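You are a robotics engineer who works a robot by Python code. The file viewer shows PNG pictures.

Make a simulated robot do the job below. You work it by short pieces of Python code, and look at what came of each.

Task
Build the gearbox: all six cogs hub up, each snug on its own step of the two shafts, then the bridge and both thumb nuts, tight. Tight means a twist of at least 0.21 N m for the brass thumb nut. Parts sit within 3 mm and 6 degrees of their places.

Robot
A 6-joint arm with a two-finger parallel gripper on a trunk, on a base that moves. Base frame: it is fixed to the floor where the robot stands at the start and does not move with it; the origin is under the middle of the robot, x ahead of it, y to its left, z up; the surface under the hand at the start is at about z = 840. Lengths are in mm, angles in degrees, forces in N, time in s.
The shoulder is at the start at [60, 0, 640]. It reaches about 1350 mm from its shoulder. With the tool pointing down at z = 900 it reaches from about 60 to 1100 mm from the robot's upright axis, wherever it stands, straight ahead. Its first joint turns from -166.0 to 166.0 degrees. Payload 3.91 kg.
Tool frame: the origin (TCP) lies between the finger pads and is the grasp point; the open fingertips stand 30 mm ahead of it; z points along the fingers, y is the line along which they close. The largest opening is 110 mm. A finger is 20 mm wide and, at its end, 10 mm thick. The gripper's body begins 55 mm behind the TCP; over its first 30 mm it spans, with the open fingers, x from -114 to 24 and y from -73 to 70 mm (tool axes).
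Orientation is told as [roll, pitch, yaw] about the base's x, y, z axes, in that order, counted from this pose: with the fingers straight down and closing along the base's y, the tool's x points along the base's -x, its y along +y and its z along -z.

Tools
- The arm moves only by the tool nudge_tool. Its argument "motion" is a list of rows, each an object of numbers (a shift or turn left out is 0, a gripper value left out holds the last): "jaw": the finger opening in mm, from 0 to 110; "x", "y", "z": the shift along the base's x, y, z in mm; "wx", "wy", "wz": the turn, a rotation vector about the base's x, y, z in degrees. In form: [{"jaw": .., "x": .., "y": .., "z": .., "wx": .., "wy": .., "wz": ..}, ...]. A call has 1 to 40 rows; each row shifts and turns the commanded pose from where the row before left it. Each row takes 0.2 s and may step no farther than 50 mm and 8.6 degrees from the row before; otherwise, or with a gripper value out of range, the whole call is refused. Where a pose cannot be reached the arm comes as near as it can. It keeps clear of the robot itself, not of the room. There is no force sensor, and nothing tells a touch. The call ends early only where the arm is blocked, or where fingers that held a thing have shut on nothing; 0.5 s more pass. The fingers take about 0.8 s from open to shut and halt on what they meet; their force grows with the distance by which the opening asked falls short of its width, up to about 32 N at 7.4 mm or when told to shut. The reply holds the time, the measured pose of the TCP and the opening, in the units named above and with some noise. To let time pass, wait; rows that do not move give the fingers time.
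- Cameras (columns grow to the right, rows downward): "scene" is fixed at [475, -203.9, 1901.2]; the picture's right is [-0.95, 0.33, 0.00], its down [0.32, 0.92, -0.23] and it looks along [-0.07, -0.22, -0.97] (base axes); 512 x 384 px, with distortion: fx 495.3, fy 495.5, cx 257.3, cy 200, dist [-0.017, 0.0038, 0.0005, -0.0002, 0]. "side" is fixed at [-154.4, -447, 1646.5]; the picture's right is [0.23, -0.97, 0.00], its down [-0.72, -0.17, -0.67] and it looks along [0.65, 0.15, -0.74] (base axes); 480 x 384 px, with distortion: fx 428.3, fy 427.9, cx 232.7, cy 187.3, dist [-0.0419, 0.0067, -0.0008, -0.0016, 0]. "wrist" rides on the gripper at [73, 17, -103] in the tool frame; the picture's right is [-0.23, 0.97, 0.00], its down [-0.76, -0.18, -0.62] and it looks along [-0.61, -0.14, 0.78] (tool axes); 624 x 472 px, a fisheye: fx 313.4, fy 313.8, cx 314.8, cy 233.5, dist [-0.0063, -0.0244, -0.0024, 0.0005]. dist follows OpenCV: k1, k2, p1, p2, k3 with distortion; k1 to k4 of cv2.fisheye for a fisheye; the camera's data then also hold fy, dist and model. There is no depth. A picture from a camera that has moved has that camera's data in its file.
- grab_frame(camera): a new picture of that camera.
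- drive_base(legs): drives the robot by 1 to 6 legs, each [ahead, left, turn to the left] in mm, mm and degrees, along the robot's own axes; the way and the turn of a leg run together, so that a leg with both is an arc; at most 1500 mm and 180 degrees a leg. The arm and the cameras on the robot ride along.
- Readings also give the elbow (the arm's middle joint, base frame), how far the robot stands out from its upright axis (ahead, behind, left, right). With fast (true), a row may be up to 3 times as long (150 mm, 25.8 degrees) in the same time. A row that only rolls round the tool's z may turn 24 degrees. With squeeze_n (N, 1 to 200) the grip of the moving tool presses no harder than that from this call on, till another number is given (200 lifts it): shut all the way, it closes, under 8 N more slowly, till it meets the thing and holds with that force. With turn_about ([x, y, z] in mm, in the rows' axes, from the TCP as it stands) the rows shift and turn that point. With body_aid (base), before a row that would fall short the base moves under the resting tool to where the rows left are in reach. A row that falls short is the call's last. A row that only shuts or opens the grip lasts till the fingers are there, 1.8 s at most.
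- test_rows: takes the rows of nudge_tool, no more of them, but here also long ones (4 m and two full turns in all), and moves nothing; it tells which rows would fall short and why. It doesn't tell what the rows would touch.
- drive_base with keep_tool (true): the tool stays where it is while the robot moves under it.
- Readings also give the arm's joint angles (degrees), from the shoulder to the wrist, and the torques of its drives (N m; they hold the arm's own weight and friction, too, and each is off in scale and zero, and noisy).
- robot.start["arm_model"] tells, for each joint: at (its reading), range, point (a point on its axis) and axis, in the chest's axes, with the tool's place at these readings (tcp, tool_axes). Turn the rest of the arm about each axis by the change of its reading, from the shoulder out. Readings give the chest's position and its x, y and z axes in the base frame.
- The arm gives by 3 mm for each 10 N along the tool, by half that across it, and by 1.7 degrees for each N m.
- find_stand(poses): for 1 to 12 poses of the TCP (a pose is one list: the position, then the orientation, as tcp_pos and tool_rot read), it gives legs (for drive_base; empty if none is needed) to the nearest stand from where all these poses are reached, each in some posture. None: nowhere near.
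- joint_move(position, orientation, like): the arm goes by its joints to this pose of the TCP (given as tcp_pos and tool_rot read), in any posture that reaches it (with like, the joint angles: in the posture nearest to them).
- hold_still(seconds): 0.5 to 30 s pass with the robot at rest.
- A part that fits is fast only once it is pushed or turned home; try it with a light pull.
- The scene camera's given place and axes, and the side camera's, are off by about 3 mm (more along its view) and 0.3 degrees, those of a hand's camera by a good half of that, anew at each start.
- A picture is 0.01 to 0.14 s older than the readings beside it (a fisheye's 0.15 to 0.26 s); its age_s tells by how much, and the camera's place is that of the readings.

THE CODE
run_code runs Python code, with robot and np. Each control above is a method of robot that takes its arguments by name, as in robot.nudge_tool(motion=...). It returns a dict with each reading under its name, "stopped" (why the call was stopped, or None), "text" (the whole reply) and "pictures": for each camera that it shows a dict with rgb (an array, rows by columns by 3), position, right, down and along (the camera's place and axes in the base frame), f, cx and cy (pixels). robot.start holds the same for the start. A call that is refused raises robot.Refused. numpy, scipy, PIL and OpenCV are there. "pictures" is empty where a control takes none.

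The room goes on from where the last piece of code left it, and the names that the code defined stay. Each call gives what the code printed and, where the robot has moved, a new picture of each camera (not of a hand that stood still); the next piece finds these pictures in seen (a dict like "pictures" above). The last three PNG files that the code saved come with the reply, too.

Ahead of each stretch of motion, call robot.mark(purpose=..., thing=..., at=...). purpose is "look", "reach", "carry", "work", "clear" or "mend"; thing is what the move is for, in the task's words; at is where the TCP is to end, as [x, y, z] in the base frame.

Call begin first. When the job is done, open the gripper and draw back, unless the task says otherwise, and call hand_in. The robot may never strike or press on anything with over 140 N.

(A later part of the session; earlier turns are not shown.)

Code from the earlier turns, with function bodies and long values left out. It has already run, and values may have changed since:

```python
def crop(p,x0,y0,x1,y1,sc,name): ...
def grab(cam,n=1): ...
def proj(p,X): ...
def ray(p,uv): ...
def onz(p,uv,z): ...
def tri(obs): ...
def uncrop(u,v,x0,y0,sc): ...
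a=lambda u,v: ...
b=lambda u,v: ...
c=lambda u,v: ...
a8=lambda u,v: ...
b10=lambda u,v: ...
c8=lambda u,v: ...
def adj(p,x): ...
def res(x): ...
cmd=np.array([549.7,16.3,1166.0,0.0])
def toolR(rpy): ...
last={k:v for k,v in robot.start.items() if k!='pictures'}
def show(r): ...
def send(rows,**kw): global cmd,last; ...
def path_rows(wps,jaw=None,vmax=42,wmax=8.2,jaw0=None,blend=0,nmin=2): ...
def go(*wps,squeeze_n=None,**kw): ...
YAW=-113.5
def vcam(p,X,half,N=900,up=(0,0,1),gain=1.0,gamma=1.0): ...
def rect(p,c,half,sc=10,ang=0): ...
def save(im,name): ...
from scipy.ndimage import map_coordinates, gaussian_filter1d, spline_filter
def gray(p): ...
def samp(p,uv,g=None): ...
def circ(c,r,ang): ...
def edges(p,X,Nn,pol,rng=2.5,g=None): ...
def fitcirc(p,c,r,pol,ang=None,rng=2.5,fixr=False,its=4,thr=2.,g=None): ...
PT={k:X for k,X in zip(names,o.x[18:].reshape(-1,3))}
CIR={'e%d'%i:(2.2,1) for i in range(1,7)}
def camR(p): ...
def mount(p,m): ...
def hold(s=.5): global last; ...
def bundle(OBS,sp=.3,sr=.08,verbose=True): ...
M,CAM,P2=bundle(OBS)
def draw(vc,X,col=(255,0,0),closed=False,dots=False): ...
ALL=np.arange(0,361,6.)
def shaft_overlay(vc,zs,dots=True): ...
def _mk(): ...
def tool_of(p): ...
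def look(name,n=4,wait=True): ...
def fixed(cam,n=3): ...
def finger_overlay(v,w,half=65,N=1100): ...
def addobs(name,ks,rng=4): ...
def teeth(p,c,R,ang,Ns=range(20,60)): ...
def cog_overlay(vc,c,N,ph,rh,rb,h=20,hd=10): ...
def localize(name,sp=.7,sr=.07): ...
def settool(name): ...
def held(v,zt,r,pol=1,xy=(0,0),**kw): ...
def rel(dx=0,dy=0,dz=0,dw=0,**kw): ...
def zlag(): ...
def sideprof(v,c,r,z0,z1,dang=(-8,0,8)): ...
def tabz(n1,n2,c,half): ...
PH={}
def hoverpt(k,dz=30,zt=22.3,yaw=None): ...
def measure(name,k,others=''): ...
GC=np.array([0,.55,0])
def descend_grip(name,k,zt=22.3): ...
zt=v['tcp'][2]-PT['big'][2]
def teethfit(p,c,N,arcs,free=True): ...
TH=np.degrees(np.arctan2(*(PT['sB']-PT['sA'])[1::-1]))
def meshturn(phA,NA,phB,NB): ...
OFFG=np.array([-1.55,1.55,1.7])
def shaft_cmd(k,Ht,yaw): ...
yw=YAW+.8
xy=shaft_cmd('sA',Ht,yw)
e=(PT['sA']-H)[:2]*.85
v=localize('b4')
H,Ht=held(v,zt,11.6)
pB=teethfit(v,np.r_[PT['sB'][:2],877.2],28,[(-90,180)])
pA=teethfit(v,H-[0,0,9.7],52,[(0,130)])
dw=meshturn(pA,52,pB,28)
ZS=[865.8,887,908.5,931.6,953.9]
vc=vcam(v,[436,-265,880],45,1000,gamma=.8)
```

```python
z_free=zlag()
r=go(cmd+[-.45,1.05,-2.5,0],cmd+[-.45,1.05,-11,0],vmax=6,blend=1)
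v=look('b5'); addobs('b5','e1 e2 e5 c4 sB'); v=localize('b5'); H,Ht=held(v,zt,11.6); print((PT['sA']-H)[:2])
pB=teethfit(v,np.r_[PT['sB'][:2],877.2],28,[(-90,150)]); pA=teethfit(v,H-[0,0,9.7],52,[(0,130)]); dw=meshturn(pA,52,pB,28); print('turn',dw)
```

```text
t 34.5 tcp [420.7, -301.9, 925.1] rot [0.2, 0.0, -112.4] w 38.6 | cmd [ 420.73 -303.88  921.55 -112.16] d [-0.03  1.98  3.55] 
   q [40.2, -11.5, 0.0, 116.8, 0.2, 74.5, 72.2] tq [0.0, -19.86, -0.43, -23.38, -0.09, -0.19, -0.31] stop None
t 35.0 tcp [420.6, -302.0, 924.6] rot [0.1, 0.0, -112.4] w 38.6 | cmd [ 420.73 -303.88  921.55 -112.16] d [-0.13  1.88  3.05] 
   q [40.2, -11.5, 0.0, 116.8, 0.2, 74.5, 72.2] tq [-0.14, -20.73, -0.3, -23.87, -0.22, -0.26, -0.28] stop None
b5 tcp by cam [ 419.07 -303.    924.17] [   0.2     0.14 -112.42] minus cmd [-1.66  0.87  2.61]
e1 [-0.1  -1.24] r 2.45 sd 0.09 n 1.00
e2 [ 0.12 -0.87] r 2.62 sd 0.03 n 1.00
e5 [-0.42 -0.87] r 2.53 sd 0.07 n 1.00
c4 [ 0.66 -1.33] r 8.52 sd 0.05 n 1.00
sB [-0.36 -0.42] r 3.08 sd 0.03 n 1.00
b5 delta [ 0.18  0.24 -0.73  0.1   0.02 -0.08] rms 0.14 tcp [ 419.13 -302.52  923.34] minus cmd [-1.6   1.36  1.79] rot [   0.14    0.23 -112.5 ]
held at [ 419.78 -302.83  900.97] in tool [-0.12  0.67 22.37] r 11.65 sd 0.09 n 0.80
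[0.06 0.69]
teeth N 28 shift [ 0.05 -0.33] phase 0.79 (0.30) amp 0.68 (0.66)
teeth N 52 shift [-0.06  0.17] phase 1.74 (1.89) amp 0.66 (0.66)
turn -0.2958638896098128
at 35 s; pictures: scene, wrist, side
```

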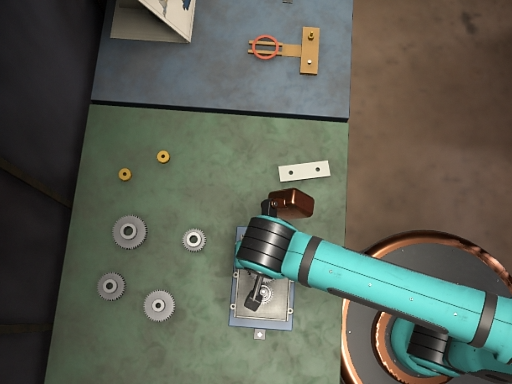

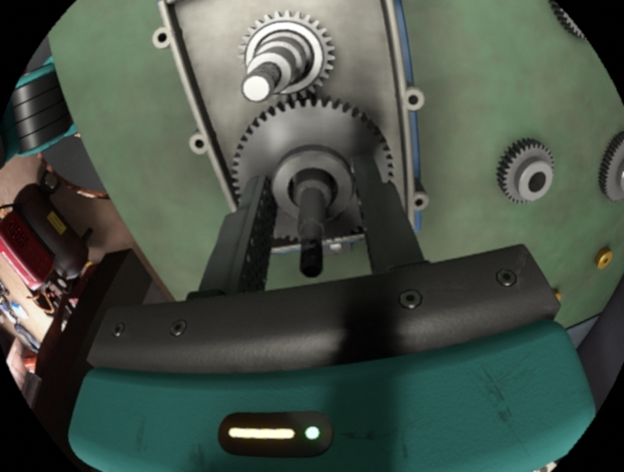

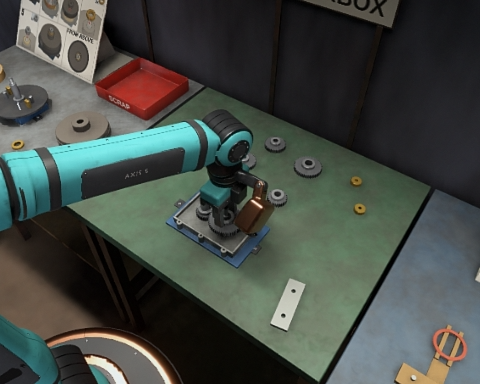

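```python
tq0=last['joint torques'][3]
r=rel(0,.2,-7.5,-.15,vmax=6)
if last['joint torques'][3]-tq0<2: r=rel(dz=-10.5,vmax=7)
v=look('b6'); addobs('b6','e1 e2 e5 c4 sB'); v=localize('b6'); H,Ht=held(v,zt,11.6); print((PT['sA']-H)[:2])
save(vcam(v,[432,-275,880],55,1000,gamma=.8)['rgb'],'a.png')
```

```text
t 36.1 tcp [420.0, -302.8, 916.5] rot [0.2, 0.0, -112.4] w 38.6 | cmd [ 420.73 -303.68  914.05 -112.31] d [-0.73  0.88  2.45] 
   q [40.2, -11.4, 0.0, 117.5, 0.2, 73.6, 72.1] tq [0.1, -20.76, -0.23, -23.73, -0.2, -0.01, -0.38] stop None
t 37.1 tcp [421.5, -302.7, 908.9] rot [0.0, 0.1, -112.4] w 38.6 | cmd [ 420.73 -303.68  903.55 -112.31] d [0.77 0.98 5.35] 
   q [40.2, -11.1, 0.0, 118.0, 0.1, 73.1, 72.2] tq [-0.08, -13.12, -0.21, -17.69, -0.48, -0.09, -0.31] stop None
t 37.6 tcp [421.5, -302.7, 908.9] rot [0.0, 0.1, -112.4] w 38.6 | cmd [ 420.73 -303.68  903.55 -112.31] d [0.77 0.98 5.35] 
   q [40.2, -11.1, 0.0, 118.0, 0.1, 73.1, 72.2] tq [-0.22, -13.41, -0.29, -17.29, -0.39, -0.3, -0.28] stop None
b6 tcp by cam [ 419.78 -301.67  910.33] [  -0.03    0.14 -112.52] minus cmd [-0.95  2.01  6.78]
e1 [0.46 0.3 ] r 2.45 sd 0.06 n 1.00
e2 [0.73 0.51] r 2.66 sd 0.04 n 1.00
e5 [0.42 0.57] r 2.57 sd 0.05 n 1.00
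c4 [0.82 0.31] r 8.48 sd 0.07 n 1.00
sB [0.51 0.82] r 3.06 sd 0.02 n 1.00
b6 delta [-0.61 -0.91 -0.25  0.08 -0.01 -0.01] rms 0.12 tcp [ 419.19 -302.43  909.98] minus cmd [-1.55  1.25  6.43] rot [  -0.05    0.22 -112.53]
held at [ 419.85 -302.54  887.61] in tool [ 0.06  0.68 22.37] r 11.75 sd 0.11 n 0.72
[-0.01  0.4 ]
at 38 s; pictures: scene, wrist, side, a.png
```

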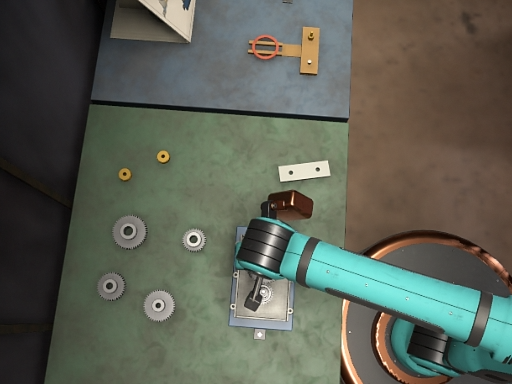

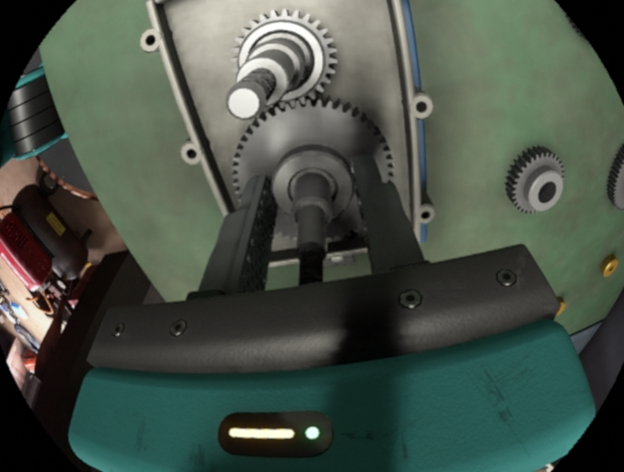

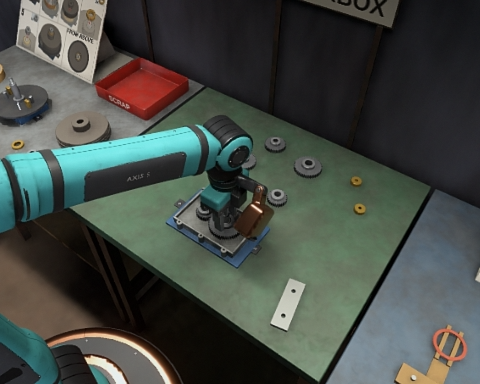

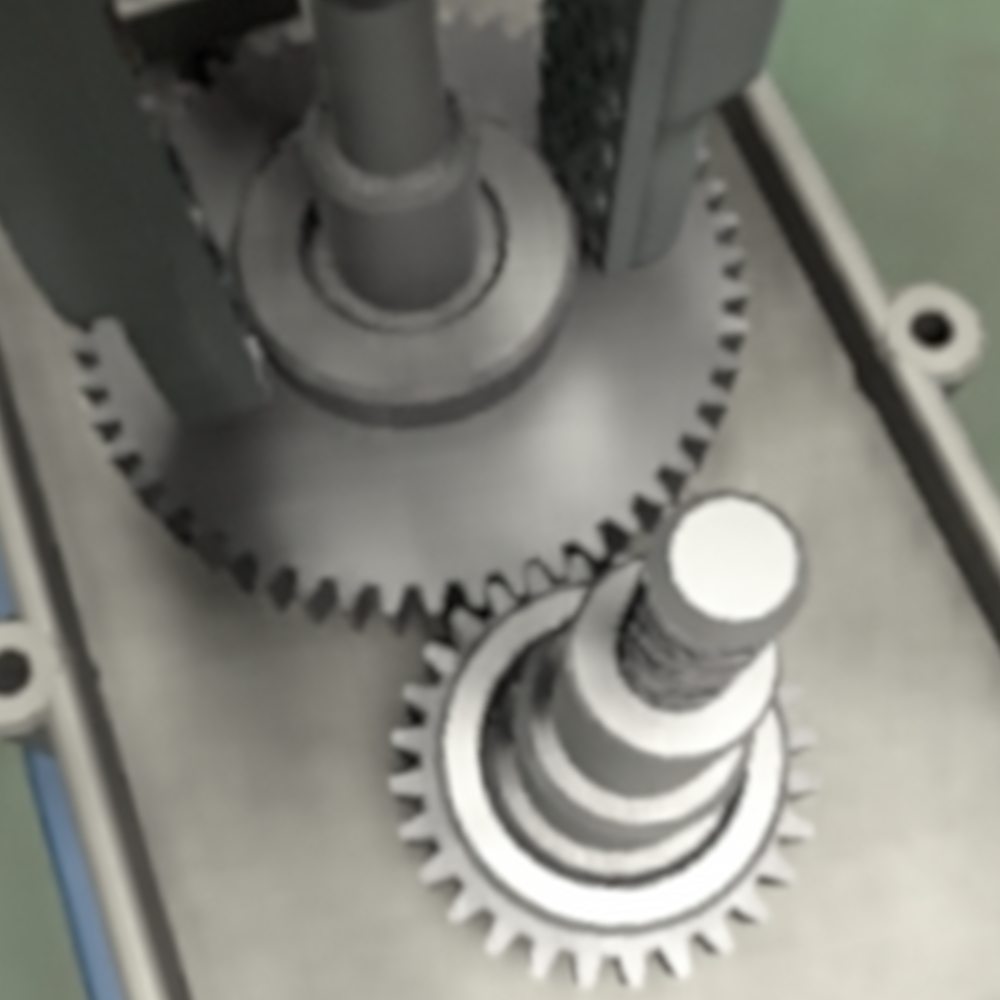

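```python
PT['sA']=np.array([419.8,-302.35,953.9])
robot.mark(purpose='clear',thing='largest cog',at=[419.5,-302.3,995])
r=send([{'z':3.5},{'z':.3},{'jaw':51}])
robot.mark(purpose='reach',thing='cog with the 20 mm bore',at=[670,-464.4,886])
OFF=np.array([-1.,1.4,1.5]); h=hoverpt('c3')
r=go([cmd[0],cmd[1],1012,YAW],[545,-383,1005,YAW],h,blend=[28,70])
CIR.update(c3=(10.1,1),c4=(8.6,1),c5=(7.1,1),c6=(5.6,1))
c_=measure('c31','c3','n1 n2')
if c_ is not None:
    descend_grip('c31','c3')
    v=look('c32',wait=False); addobs('c32','n1 n2 c5'); v=localize('c32'); zt=v['tcp'][2]-PT['c3'][2]; H,Ht=held(v,zt,10.1)
    print(teeth(CAM['c31'],PT['c3']-[0,0,9.7],36,np.arange(0,280,.3)))
```

```text
t 38.9 tcp [420.1, -302.1, 910.4] rot [0.0, 0.0, -112.4] w 50.6 | cmd [ 420.73 -303.68  907.35 -112.31] d [-0.63  1.58  3.05] 
   q [40.1, -11.2, 0.0, 118.0, 0.1, 73.1, 72.3] tq [-0.93, -18.58, -0.08, -21.44, -0.1, -0.03, -0.24] stop None
t 41.7 tcp [669.5, -462.3, 915.8] rot [0.0, 0.0, -113.5] w 50.6 | cmd [ 671.05 -465.76  914.59 -113.5 ] d [-1.55  3.46  1.21] 
   q [37.2, 17.0, 0.0, 85.0, 0.0, 77.9, 76.3] tq [0.09, -58.48, -0.28, -21.27, -0.01, -0.13, -0.27] stop None
t 42.2 tcp [669.4, -462.4, 915.5] rot [0.1, 0.0, -113.5] w 50.6 | cmd [ 671.05 -465.76  914.59 -113.5 ] d [-1.65  3.36  0.91] 
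   q [37.2, 16.9, 0.0, 85.1, 0.1, 77.8, 76.3] tq [-0.34, -58.61, -0.22, -21.27, -0.1, -0.17, -0.29] stop None
c31 tcp by cam [ 670.09 -463.88  916.33] [  -0.07    0.07 -113.65] minus cmd [-0.96  1.88  1.74]
c3 [-0.41 -0.68] r 10.07 sd 0.06 n 1.00
n1 [-1.06  2.29] r 5.12 sd 0.19 n 0.47
n2 none
c31 delta [ 0.28  0.51 -0.28  0.02 -0.01 -0.  ] rms 0.01 tcp [ 670.38 -463.34  916.02] minus cmd [-0.67  2.42  1.43] rot [  -0.07    0.09 -113.65]
to go [ -0.83  -0.85 -29.93]
t 43.3 tcp [669.7, -464.1, 885.8] rot [0.0, 0.1, -113.5] w 50.6 | cmd [ 670.21 -466.61  884.65 -113.5 ] d [-0.51  2.51  1.15] 
   q [37.4, 17.4, 0.0, 87.6, 0.1, 74.8, 76.2] tq [-0.15, -58.79, -0.2, -21.33, -0.11, -0.16, -0.3] stop None
t 44.2 tcp [669.9, -464.0, 886.0] rot [0.0, 0.1, -113.5] w 34.9 | cmd [ 670.21 -466.61  884.65 -113.5 ] d [-0.31  2.61  1.35] 
   q [37.4, 17.4, 0.0, 87.6, 0.1, 74.9, 76.1] tq [0.25, -57.42, -0.05, -21.12, -0.23, -0.43, -0.33] stop None
c32 tcp by cam [ 668.61 -464.16  885.91] [  -0.1     0.1  -113.59] minus cmd [-1.6   2.44  1.25]
n1 [-0.03  2.76] r 1.04 sd 0.18 n 0.35
n2 [ 3.19 -2.75] r 5.54 sd 0.38 n 0.27
c5 none
Traceback (most recent call last):
  File "code28", line 12, in <module>
    v=look('c32',wait=False); addobs('c32','n1 n2 c5'); v=localize('c32'); zt=v['tcp'][2]-PT['c3'][2]; H,Ht=held(v,zt,10.1)
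                                                          ~~~~~~~~^^^^^^^
  File "code16", line 8, in localize
    o=least_squares(f,np.zeros(6)); q=adj(v,o.x); CAM[name]=q; settool(name)
  File "code16", line 7, in f
    r=((proj(adj(v,x),X)-U)/.15).ravel(); return np.r_[r*np.sqrt(2/(np.sqrt(1+r*r)+1)),x/np.array([sp]*3+[sr]*3)]
        ~~~~^^^^^^^^^^^^
  File "code2", line 20, in proj
    c=(X-p['position'])@R.T; d=p['dist']
       ~^~~~~~~~~~~~~~
ValueError: operands could not be broadcast together with shapes (1,0) (3,)
at 44 s; pictures: scene, wrist, side
```

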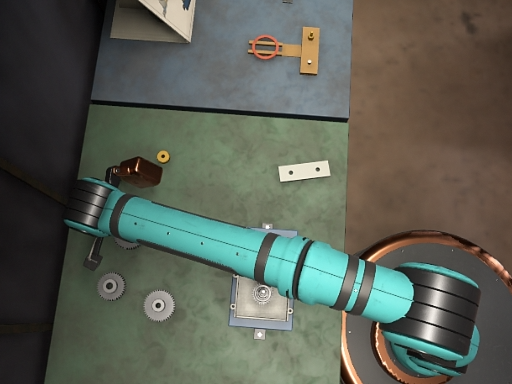

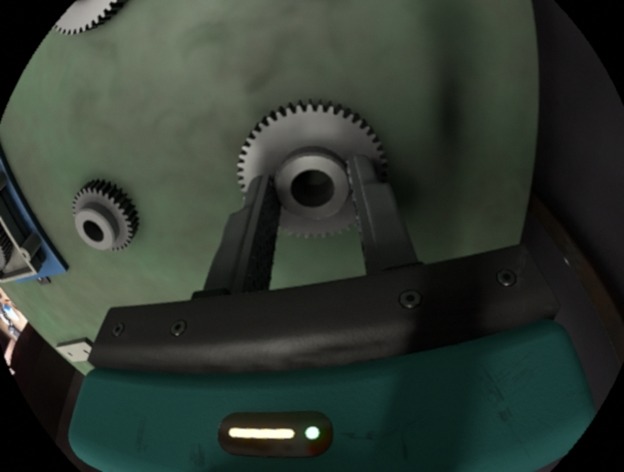

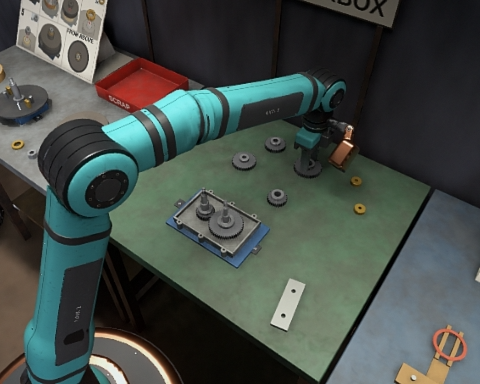

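```python
addobs('c32','c4'); v=localize('c32'); zt=22.3; print(v['tcp'][2]-PT['c3'][2]); H,Ht=held(v,zt,10.1)
print(teeth(CAM['c31'],PT['c3']-[0,0,9.7],36,np.arange(0,280,.3)))
def boxcheck(cam='side',ks='e3 e4 e5 e6'):
    p=fixed(cam,2); d=[(fitcirc(p,PT[k],*CIR[k])[0]-PT[k])[:2] for k in ks.split()]; print('box',np.round(d,1).tolist()); return np.abs(np.median(d,0)).max()<1
assert boxcheck()
robot.mark(purpose='carry',thing='cog with the 20 mm bore onto the middle step of the thicker shaft',at=[443.7,-247.4,931])
xy=shaft_cmd('sB',Ht,YAW)
r=go([cmd[0],cmd[1],950,YAW],[540,-341,1030,YAW],[*xy,1026,YAW],[*xy,1002,YAW],blend=[48,60,20])
v=look('c33'); addobs('c33','e3 e6 bolt c4 c5 c6'); v=localize('c33'); H,Ht=held(v,zt,10.1); e=(PT['sB']-H)[:2]; print(e)
assert np.linalg.norm(e)<3.5
e*=.6
r=go(cmd+[*e,-15,0],cmd+[*e,911.5-(H[2]-21.3),0],vmax=20,blend=8)
v=look('c34'); addobs('c34','e2 e3 e6 bolt c4 c6'); v=localize('c34'); H,Ht=held(v,zt,10.1); e=(PT['sB']-H)[:2]; print(e)
vc=vcam(v,[*PT['sB'][:2],935],40,800,gamma=.7); shaft_overlay(vc,ZS); draw(vc,circ(H,10.1,ALL),(255,255,0),dots=True); save(vc['rgb'],'a.png')
```

```text
c4 [ 0.64 -0.19] r 8.31 sd 0.12 n 1.00
c32 delta [-0.19  0.15  0.27  0.    0.01 -0.  ] rms 0.01 tcp [ 668.39 -464.    886.18] minus cmd [-1.82  2.6   1.52] rot [  -0.11    0.1  -113.59]
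22.390132975012307
held at [ 669.27 -463.69  863.88] in tool [ 0.61  0.72 22.3 ] r 10.07 sd 0.07 n 1.00
(48, np.float64(2.9798198108023706), np.float64(21.788427138593836))
box [[-0.2, -0.2], [0.2, -0.1], [0.0, -0.1], [0.3, 0.3]]
t 47.1 tcp [444.5, -248.1, 1003.7] rot [-0.1, 0.1, -113.5] w 34.9 | cmd [ 444.34 -249.21 1002.   -113.5 ] d [0.16 1.11 1.7 ] 
   q [32.9, -13.6, 0.0, 110.1, 0.1, 83.5, 80.6] tq [0.06, -16.63, -0.25, -24.02, -0.14, -0.2, -0.31] stop None
t 47.6 tcp [444.9, -248.4, 1003.5] rot [-0.1, 0.1, -113.5] w 34.9 | cmd [ 444.34 -249.21 1002.   -113.5 ] d [0.56 0.81 1.5 ] 
   q [32.9, -13.5, 0.0, 110.1, 0.1, 83.5, 80.6] tq [-0.49, -17.66, -0.41, -24.0, -0.17, -0.1, -0.3] stop None
c33 tcp by cam [ 445.16 -247.87 1003.92] [  -0.13    0.1  -113.68] minus cmd [0.83 1.34 1.92]
e3 [ 1.61 -0.13] r 2.41 sd 0.05 n 1.00
e6 [1.52 0.02] r 2.34 sd 0.07 n 1.00
bolt [1.71 0.1 ] r 4.18 sd 0.10 n 1.00
c4 [ 1.63 -0.39] r 8.35 sd 0.10 n 1.00
c5 [ 1.85 -0.59] r 6.76 sd 0.19 n 1.00
c6 [ 1.75 -0.35] r 5.36 sd 0.07 n 1.00
c33 delta [-1.42  0.03 -0.27  0.    0.05  0.04] rms 0.06 tcp [ 443.7  -247.88 1003.68] minus cmd [-0.64  1.34  1.68] rot [  -0.18    0.08 -113.64]
held at [ 444.53 -247.5   981.38] in tool [ 0.65  0.68 22.3 ] r 10.15 sd 0.11 n 0.77
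[-0.84  0.1 ]
t 49.1 tcp [442.3, -246.6, 955.2] rot [-0.1, 0.1, -113.5] w 34.9 | cmd [ 443.83 -249.15  953.42 -113.5 ] d [-1.53  2.55  1.78] 
   q [32.9, -13.3, 0.0, 115.0, 0.1, 78.4, 80.6] tq [-0.02, -18.95, -0.37, -23.54, -0.1, -0.2, -0.32] stop None
t 49.6 tcp [442.2, -246.6, 955.4] rot [-0.1, 0.1, -113.5] w 34.9 | cmd [ 443.83 -249.15  953.42 -113.5 ] d [-1.63  2.55  1.98] 
   q [32.9, -13.3, 0.0, 115.0, 0.1, 78.4, 80.6] tq [-0.69, -18.2, -0.09, -23.86, -0.05, -0.02, -0.3] stop None
c34 tcp by cam [ 441.15 -246.45  956.45] [  -0.22    0.09 -113.64] minus cmd [-2.68  2.71  3.03]
e2 [-1.13  0.07] r 2.37 sd 0.10 n 1.00
e3 [-0.98  0.55] r 2.55 sd 0.03 n 1.00
e6 [-1.86  0.84] r 2.44 sd 0.05 n 1.00
bolt [-1.18  1.15] r 4.22 sd 0.08 n 1.00
c4 [-0.78 -0.45] r 8.40 sd 0.12 n 1.00
c6 [-0.22  0.29] r 5.43 sd 0.07 n 1.00
c34 delta [ 0.92 -0.84 -1.4  -0.03 -0.06  0.  ] rms 0.06 tcp [ 442.19 -247.34  955.02] minus cmd [-1.65  1.81  1.6 ] rot [  -0.15    0.09 -113.64]
held at [ 443.05 -246.97  932.72] in tool [ 0.65  0.71 22.3 ] r 10.07 sd 0.06 n 0.85
[ 0.64 -0.42]
at 50 s; pictures: scene, wrist, side, a.png
```

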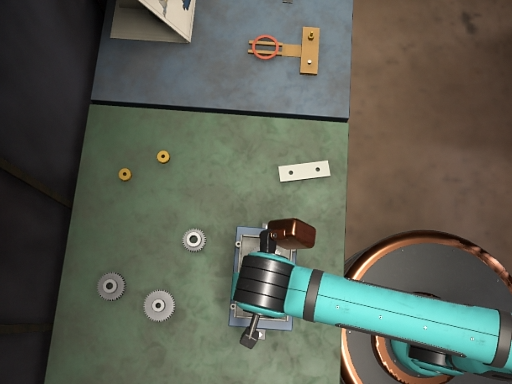

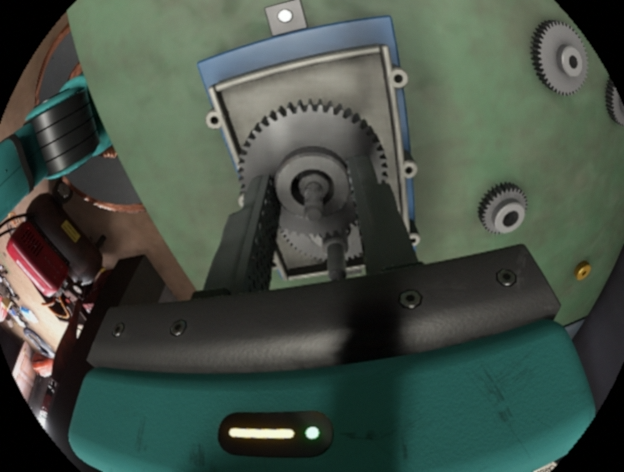

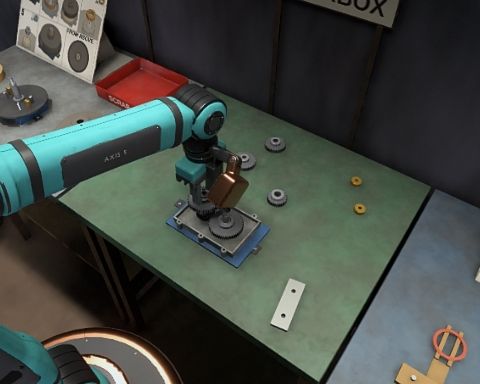

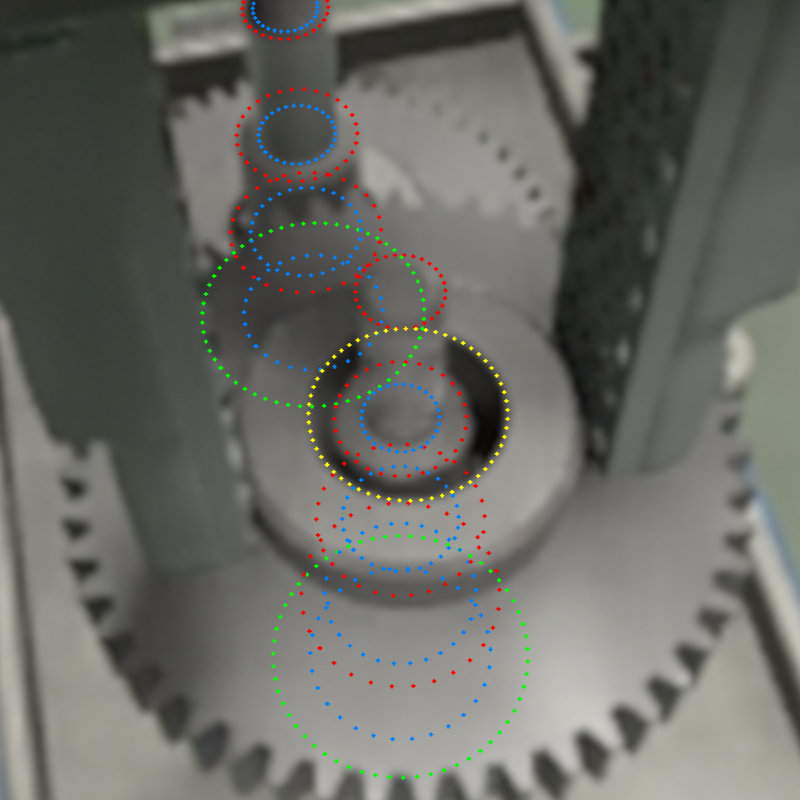

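```python
def seat(e,Hz,target,dw=0,first=9,mid=None):
    tq0=last['joint torques'][3]; zend=cmd[2]+target-Hz-3.5
    go(cmd+[*e,-2,dw],cmd+[*e,-first,dw],vmax=6,blend=1)
    if last['joint torques'][3]-tq0>2.2: print('CAUGHT'); return False
    if mid:
        rel(dz=-mid,vmax=6)
        if last['joint torques'][3]-tq0>2.2: print('CAUGHT at teeth'); return False
    go([cmd[0],cmd[1],zend,cmd[3]],vmax=8); return True
ok=seat(e*.8,H[2],908.8)
v=look('c35'); addobs('c35','e2 e3 e6 bolt c4 c6'); v=localize('c35'); H,Ht=held(v,zt,10.1); print((PT['sB']-H)[:2])
PH['c3']=teethfit(v,H-[0,0,9.7],48,[(0,130)])
save(vcam(v,[*PT['sB'][:2],915],45,800,gamma=.7)['rgb'],'a.png')
```

```text
t 50.7 tcp [444.7, -246.1, 945.9] rot [-0.1, 0.0, -113.5] w 34.9 | cmd [ 444.34 -249.49  944.42 -113.5 ] d [0.36 3.39 1.48] 
   q [32.8, -13.0, 0.0, 115.8, 0.0, 77.4, 80.7] tq [-0.27, -17.58, -0.2, -23.52, 0.05, -0.34, -0.3] stop None
t 51.8 tcp [444.4, -247.2, 932.9] rot [0.0, 0.1, -113.5] w 34.9 | cmd [ 444.34 -249.49  926.   -113.5 ] d [0.06 2.29 6.9 ] 
   q [32.9, -12.8, 0.0, 117.1, 0.1, 75.8, 80.6] tq [-0.51, -11.63, -0.26, -17.71, -0.22, -0.37, -0.25] stop None
t 52.3 tcp [444.4, -247.2, 932.9] rot [0.0, 0.1, -113.5] w 34.9 | cmd [ 444.34 -249.49  926.   -113.5 ] d [0.06 2.29 6.9 ] 
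   q [32.9, -12.8, 0.0, 117.1, 0.1, 75.8, 80.6] tq [-0.53, -10.8, -0.33, -18.21, -0.32, -0.44, -0.21] stop None
c35 tcp by cam [ 443.71 -248.14  931.81] [  -0.06    0.09 -113.56] minus cmd [-0.64  1.35  5.81]
e2 [ 0.68 -0.44] r 2.40 sd 0.09 n 1.00
e3 [ 0.58 -0.29] r 2.58 sd 0.03 n 1.00
e6 [ 0.56 -0.42] r 2.47 sd 0.06 n 1.00
bolt [ 0.51 -0.24] r 4.17 sd 0.06 n 1.00
c4 [ 0.83 -0.44] r 8.33 sd 0.13 n 1.00
c6 [ 0.75 -0.21] r 5.44 sd 0.09 n 1.00
c35 delta [-0.52  0.25 -0.09  0.01  0.01 -0.06] rms 0.05 tcp [ 443.11 -247.82  931.71] minus cmd [-1.23  1.67  5.71] rot [  -0.07    0.09 -113.62]
held at [ 443.93 -247.43  909.41] in tool [ 0.65  0.62 22.3 ] r 10.26 sd 0.10 n 0.77
[-0.24  0.03]
teeth N 48 shift [-0.04  0.04] phase 2.44 (2.52) amp 0.67 (0.67)
at 52 s; pictures: scene, wrist, side, a.png
```

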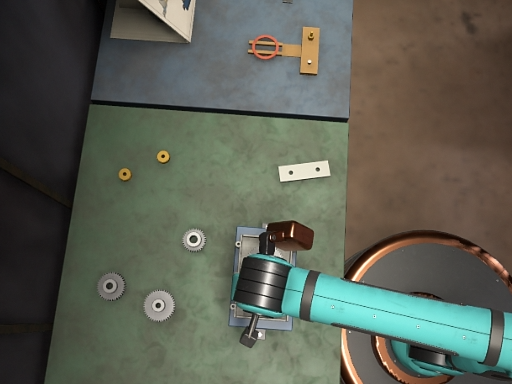

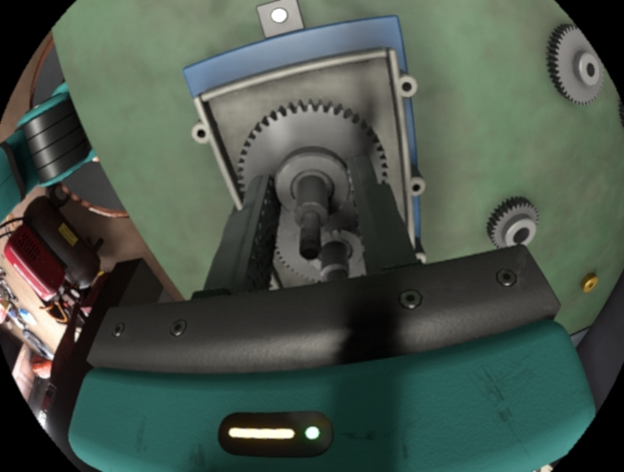

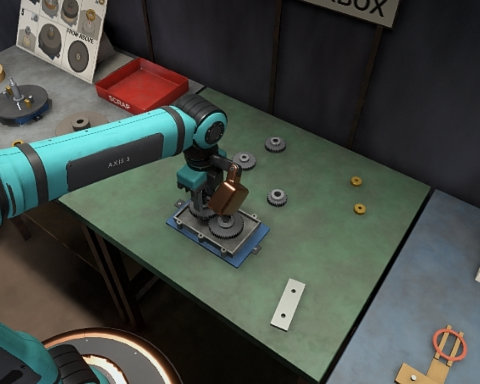

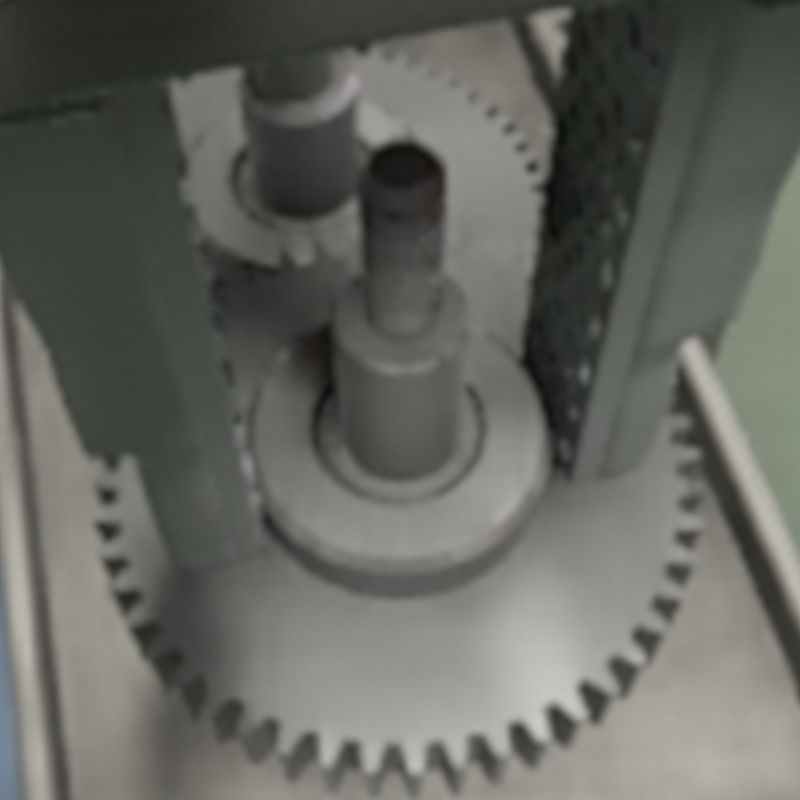

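```python
robot.mark(purpose='clear',thing='cog with the 20 mm bore',at=[443.5,-247.5,995])
r=send([{'z':3.2},{'z':.3},{'jaw':48}])
robot.mark(purpose='reach',thing='cog with the 17 mm bore',at=[544.3,-402,886])
OFF=np.array([-.9,1.6,1.5]); h=hoverpt('c4')
r=go([cmd[0],cmd[1],1010,YAW],[500,-333,1000,YAW],h,blend=[26,50])
c_=measure('c41','c4','e1 e2')
if c_ is not None:
    descend_grip('c41','c4')
    v=look('c42',wait=False); addobs('c42','e1 e2'); v=localize('c42'); zt=22.3; print(v['tcp'][2]-PT['c4'][2]); H,Ht=held(v,zt,8.6)
    print(teeth(CAM['c41'],PT['c4']-[0,0,9.7],24,np.arange(0,280,.3)))
    PH['c4']=teethfit(v,H-[0,0,9.7],32,[(10,125)]); print(meshturn(PH['c4'],32,PH['c3'],48))
```

```text
t 53.1 tcp [444.5, -247.5, 932.8] rot [-0.1, 0.1, -113.5] w 48.1 | cmd [ 444.34 -249.49  929.5  -113.5 ] d [0.16 1.99 3.3 ] 
   q [32.9, -12.8, 0.0, 117.0, 0.1, 75.9, 80.6] tq [-0.3, -15.94, -0.26, -21.67, -0.11, 0.0, -0.25] stop None
t 55.5 tcp [543.9, -401.0, 915.9] rot [-0.3, 0.1, -113.4] w 48.1 | cmd [ 545.16 -403.5   914.58 -113.5 ] d [-1.26  2.5   1.32] 
   q [39.7, 3.9, 0.0, 101.8, 0.1, 74.3, 73.8] tq [-1.02, -39.7, -0.1, -21.12, -0.19, -0.16, -0.23] stop None
t 56.0 tcp [544.3, -400.5, 915.2] rot [-0.2, 0.1, -113.4] w 48.1 | cmd [ 545.16 -403.5   914.58 -113.5 ] d [-0.86  3.    0.62] 
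   q [39.7, 4.0, 0.0, 101.9, 0.1, 74.2, 73.8] tq [-0.45, -40.5, -0.15, -21.2, -0.09, -0.12, -0.29] stop None
c41 tcp by cam [ 544.27 -401.76  916.69] [  -0.28    0.15 -113.57] minus cmd [-0.89  1.74  2.12]
c4 [ 0.24 -1.25] r 8.60 sd 0.07 n 1.00
e1 [-0.57 -1.11] r 2.45 sd 0.09 n 1.00
e2 [-0.29 -0.76] r 2.47 sd 0.05 n 1.00
c41 delta [-0.47  0.83 -0.88  0.02 -0.03 -0.05] rms 0.08 tcp [ 543.79 -400.86  915.77] minus cmd [-1.37  2.64  1.19] rot [  -0.26    0.18 -113.62]
to go [  0.1   -0.9  -29.69]
t 57.1 tcp [544.6, -402.9, 887.2] rot [-0.2, 0.1, -113.4] w 48.1 | cmd [ 545.26 -404.4   884.89 -113.5 ] d [-0.66  1.5   2.31] 
   q [39.8, 4.7, 0.0, 104.1, 0.1, 71.3, 73.7] tq [-1.1, -39.79, -0.11, -20.89, -0.16, -0.2, -0.27] stop None
t 58.1 tcp [544.9, -402.1, 886.2] rot [-0.1, 0.2, -113.5] w 32.3 | cmd [ 545.26 -404.4   884.89 -113.5 ] d [-0.36  2.3   1.31] 
   q [39.8, 4.7, 0.0, 104.1, 0.2, 71.1, 73.7] tq [-0.83, -39.88, -0.31, -20.21, -0.04, 0.24, -0.24] stop None
c42 tcp by cam [ 545.6  -403.11  886.82] [  -0.14    0.17 -113.6 ] minus cmd [0.34 1.29 1.94]
e1 [ 1.18 -0.58] r 2.46 sd 0.08 n 1.00
e2 [ 1.32 -0.71] r 2.55 sd 0.05 n 1.00
c42 delta [-0.97  0.55  0.21  0.04  0.01  0.02] rms 0.07 tcp [ 544.61 -402.51  887.  ] minus cmd [-0.65  1.89  2.12] rot [  -0.16    0.2  -113.58]
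23.22737616411814
held at [ 545.69 -401.83  864.7 ] in tool [ 0.98  0.78 22.3 ] r 8.54 sd 0.07 n 1.00
(32, np.float64(5.160566641605047), np.float64(16.923726733045694))
teeth N 32 shift [ 0.02 -0.  ] phase 5.60 (5.56) amp 0.68 (0.68)
5.019456245194771
at 58 s; pictures: scene, wrist, side
```

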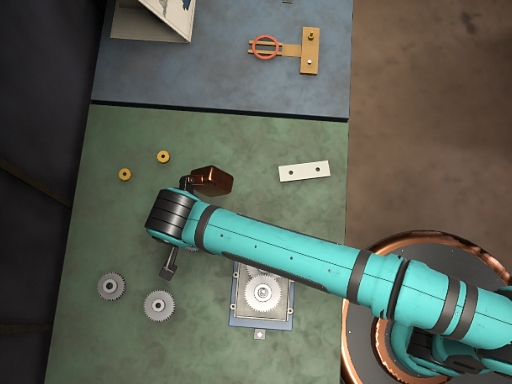

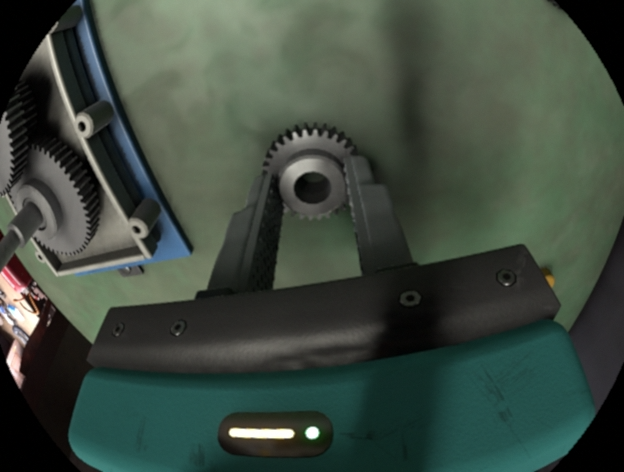

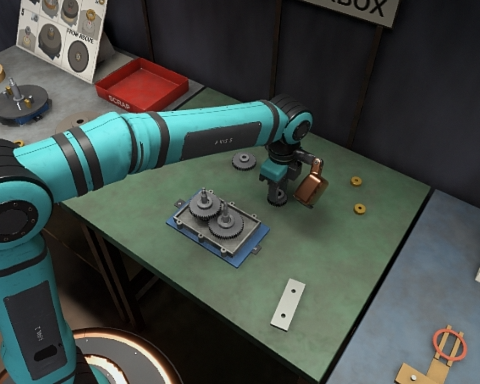

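```python
zt=23.0; H,Ht=held(v,zt,8.6); assert boxcheck()
robot.mark(purpose='carry',thing='cog with the 17 mm bore onto the middle step of the thinner shaft',at=[419.8,-302.3,932])
yw=YAW+5.0; OFFG=np.array([-1.3,1.6,1.7]); xy=shaft_cmd('sA',Ht,yw)
r=go([cmd[0],cmd[1],1005,YAW+2],[*xy,1026,yw],[*xy,1003,yw],blend=[85,20])
v=look('c43'); addobs('c43','e1 e2 e5 e6 sB'); v=localize('c43'); H,Ht=held(v,zt,8.6); e=(PT['sA']-H)[:2]; print(e)
pB=teethfit(v,np.r_[PT['sB'][:2],899.6],48,[(-80,200)]); pA=teethfit(v,H-[0,0,9.7],32,[(15,130)]); dw=meshturn(pA,32,pB,48); print('turn',dw)
assert np.linalg.norm(e)<3.5
e*=.6; dw=np.clip(dw,-1,1)
r=go(cmd+[*e,-15,dw],cmd+[*e,911.5-(H[2]-22),dw],vmax=20,blend=8)
v=look('c44'); addobs('c44','e1 e2 e5 sB'); v=localize('c44'); H,Ht=held(v,zt,8.6); e=(PT['sA']-H)[:2]; print(e)
pB=teethfit(v,np.r_[PT['sB'][:2],899.6],48,[(-200,20)]); pA=teethfit(v,H-[0,0,9.7],32,[(15,130)]); dw=meshturn(pA,32,pB,48); print('turn',dw)
vc=vcam(v,[*(PT['sA'][:2]+[5,12]),925],50,1000,gamma=.7); shaft_overlay(vc,ZS); cog_overlay(vc,H,32,pA,16,8.6,22); cog_overlay(vc,np.r_[PT['sB'][:2],909.4],48,pB,17.5,10,22); save(vc['rgb'],'a.png')
```

```text
held at [ 545.44 -402.15  864.  ] in tool [ 0.58  0.68 23.  ] r 8.59 sd 0.07 n 1.00
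box [[-0.2, -0.2], [0.1, -0.0], [0.0, -0.1], [0.3, 0.3]]
t 60.4 tcp [419.7, -302.3, 1006.1] rot [0.0, 0.1, -108.7] w 32.3 | cmd [ 420.27 -304.28 1003.   -108.5 ] d [-0.57  1.98  3.1 ] 
   q [40.3, -12.3, 0.0, 108.9, 0.2, 83.4, 68.4] tq [-0.04, -17.3, -0.36, -22.86, -0.17, -0.22, -0.36] stop None
t 60.9 tcp [420.0, -302.8, 1006.1] rot [0.0, 0.1, -108.7] w 32.3 | cmd [ 420.27 -304.28 1003.   -108.5 ] d [-0.27  1.48  3.1 ] 
   q [40.3, -12.3, 0.0, 108.9, 0.2, 83.3, 68.4] tq [-0.37, -18.56, -0.28, -22.63, -0.09, -0.2, -0.31] stop None
c43 tcp by cam [ 419.3  -303.91 1006.31] [   0.08    0.21 -108.66] minus cmd [-0.97  0.38  3.31]
e1 [ 0.54 -0.87] r 2.31 sd 0.07 n 1.00
e2 [ 0.7  -0.62] r 2.48 sd 0.04 n 1.00
e5 [ 0.19 -0.9 ] r 2.33 sd 0.05 n 1.00
e6 [ 0.04 -0.51] r 2.35 sd 0.05 n 1.00
sB [ 0.29 -0.45] r 3.04 sd 0.07 n 1.00
c43 delta [-0.31  0.3  -0.65  0.05  0.01 -0.11] rms 0.11 tcp [ 418.85 -303.44 1005.61] minus cmd [-1.43  0.84  2.61] rot [   0.05    0.26 -108.76]
held at [ 419.67 -303.06  982.61] in tool [ 0.52  0.63 23.  ] r 8.63 sd 0.13 n 0.97
[0.13 0.71]
teeth N 48 shift [ 0.22 -0.16] phase 2.69 (2.54) amp 0.51 (0.50)
teeth N 32 shift [0.15 0.  ] phase 10.46 (10.14) amp 0.69 (0.69)
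turn -0.2060505108183186
t 62.4 tcp [419.4, -301.5, 956.2] rot [0.0, 0.1, -108.7] w 32.3 | cmd [ 420.35 -303.86  953.89 -108.71] d [-0.95  2.36  2.31] 
   q [40.2, -11.9, 0.0, 113.8, 0.2, 78.0, 68.5] tq [-0.62, -19.6, -0.12, -22.46, -0.19, -0.25, -0.23] stop None
t 62.9 tcp [419.4, -301.5, 956.3] rot [0.0, 0.1, -108.7] w 32.3 | cmd [ 420.35 -303.86  953.89 -108.71] d [-0.95  2.36  2.41] 
   q [40.2, -11.9, 0.0, 113.8, 0.2, 78.0, 68.5] tq [-0.33, -18.81, -0.32, -22.8, -0.09, -0.15, -0.3] stop None
c44 tcp by cam [ 419.91 -303.54  955.63] [   0.03    0.2  -108.75] minus cmd [-0.45  0.32  1.75]
e1 [ 0.48 -1.18] r 2.40 sd 0.09 n 1.00
e2 [ 0.6  -1.13] r 2.55 sd 0.04 n 1.00
e5 [ 0.35 -1.28] r 2.44 sd 0.07 n 1.00
sB [ 0.47 -0.97] r 3.07 sd 0.03 n 1.00
c44 delta [-0.49  0.86 -0.14  0.06 -0.   -0.03] rms 0.10 tcp [ 419.38 -302.54  955.43] minus cmd [-0.97  1.31  1.54] rot [   0.02    0.26 -108.79]
held at [ 420.24 -302.1   932.43] in tool [ 0.59  0.66 23.  ] r 8.60 sd 0.08 n 0.87
[-0.44 -0.25]
teeth N 48 shift [ 0.37 -0.24] phase 2.44 (2.87) amp 0.62 (0.59)
teeth N 32 shift [ 0.14 -0.08] phase 10.53 (10.17) amp 0.68 (0.68)
turn 0.08877722715928904
at 63 s; pictures: scene, wrist, side, a.png
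```

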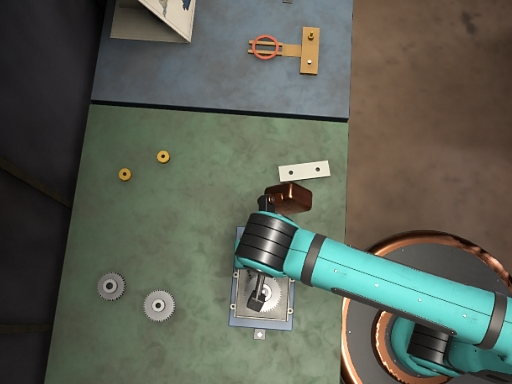

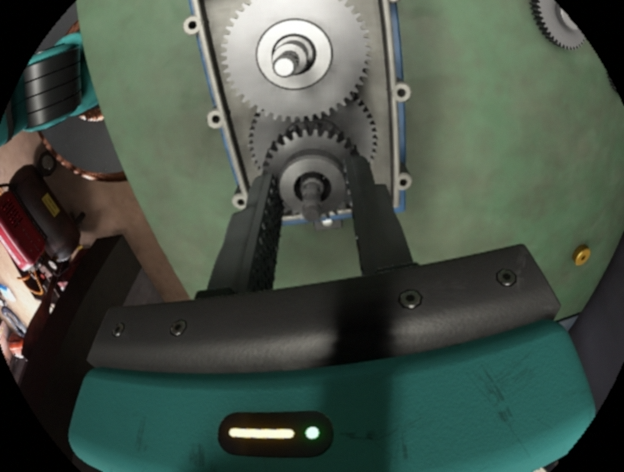

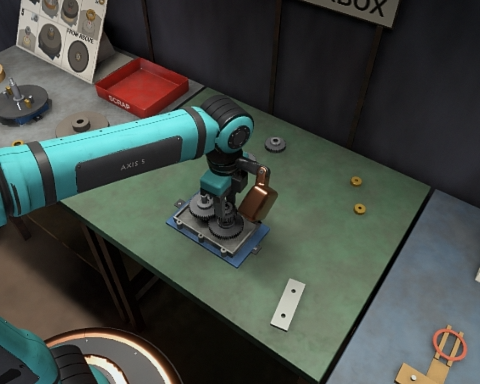

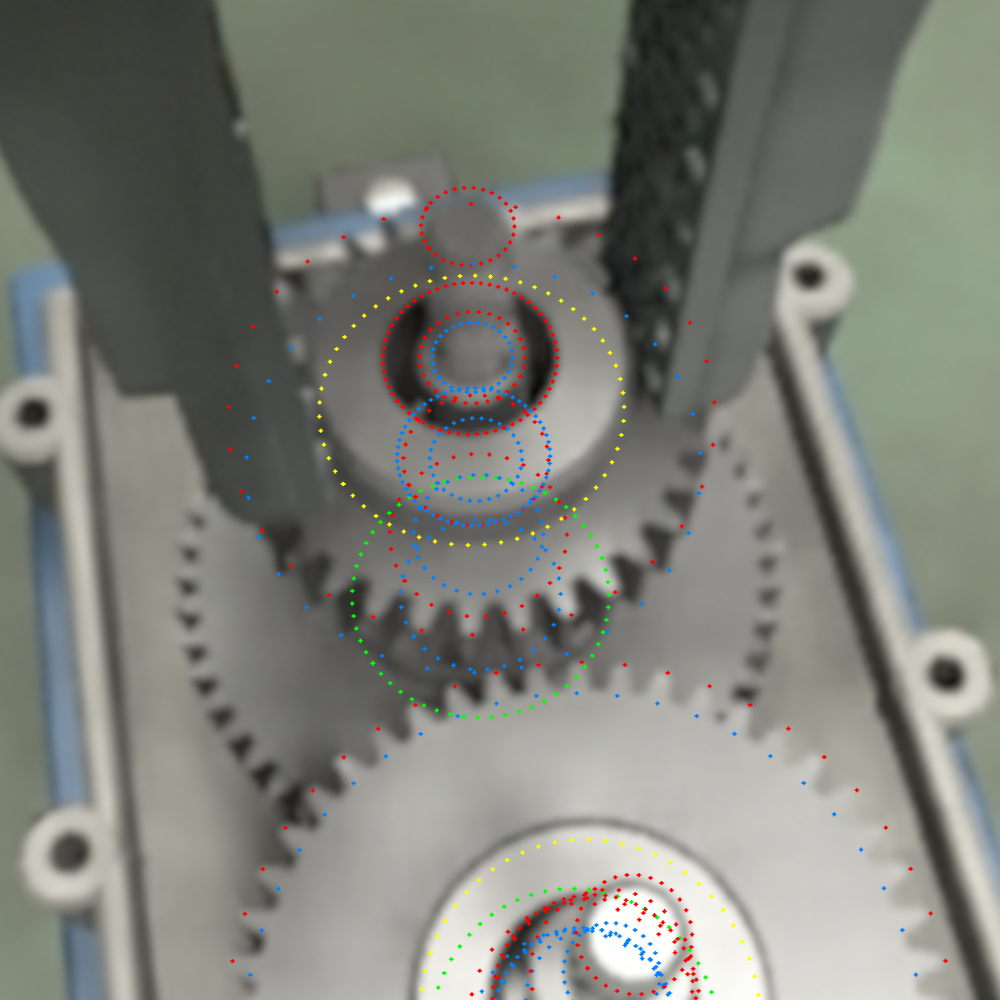

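```python
ok=seat(e*.8,H[2],909.4,dw=-.25,first=8,mid=7.5)
v=look('c45'); addobs('c45','e1 e2 e5 sB'); v=localize('c45'); H,Ht=held(v,zt,8.6); print((PT['sA']-H)[:2])
save(vcam(v,[430,-280,902],50,900,gamma=.8)['rgb'],'a.png')
```

```text
t 63.7 tcp [419.7, -302.9, 947.6] rot [0.0, 0.2, -108.7] w 32.3 | cmd [ 420.   -304.06  945.89 -108.96] d [-0.3   1.16  1.71] 
   q [40.3, -11.8, 0.0, 114.6, 0.2, 77.2, 68.4] tq [-0.23, -19.36, -0.33, -22.42, -0.16, -0.23, -0.25] stop None
t 64.6 tcp [419.4, -301.6, 940.7] rot [0.0, 0.1, -108.7] w 32.3 | cmd [ 420.   -304.06  938.39 -108.96] d [-0.6   2.46  2.31] 
   q [40.2, -11.7, 0.0, 115.2, 0.2, 76.4, 68.4] tq [0.06, -18.03, -0.29, -22.14, -0.2, -0.16, -0.35] stop None
t 65.4 tcp [419.8, -302.3, 933.2] rot [0.0, 0.1, -108.7] w 32.3 | cmd [ 420.   -304.06  927.36 -108.96] d [-0.2   1.76  5.84] 
   q [40.2, -11.5, 0.0, 115.9, 0.1, 75.6, 68.5] tq [-0.49, -13.27, -0.2, -17.99, -0.28, 0.07, -0.27] stop None
t 65.9 tcp [419.8, -302.4, 933.1] rot [-0.1, 0.1, -108.7] w 32.3 | cmd [ 420.   -304.06  927.36 -108.96] d [-0.2   1.66  5.74] 
   q [40.1, -11.5, 0.0, 115.9, 0.1, 75.6, 68.6] tq [-0.17, -13.35, -0.34, -17.62, -0.09, -0.34, -0.32] stop None
c45 tcp by cam [ 418.6  -303.13  932.35] [  -0.07    0.13 -108.83] minus cmd [-1.4   0.92  4.99]
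e1 [-0.82 -0.49] r 2.39 sd 0.09 n 1.00
e2 [-0.64 -0.5 ] r 2.60 sd 0.03 n 1.00
e5 [-0.61 -0.64] r 2.47 sd 0.06 n 1.00
sB [-0.67 -0.36] r 3.04 sd 0.03 n 1.00
c45 delta [ 0.68  0.27  0.11  0.08 -0.01 -0.01] rms 0.12 tcp [ 419.28 -302.71  932.37] minus cmd [-0.72  1.34  5.01] rot [  -0.1     0.21 -108.84]
held at [ 420.08 -302.27  909.37] in tool [ 0.59  0.65 23.  ] r 8.72 sd 0.09 n 0.78
[-0.28 -0.08]
at 66 s; pictures: scene, wrist, side, a.png
```

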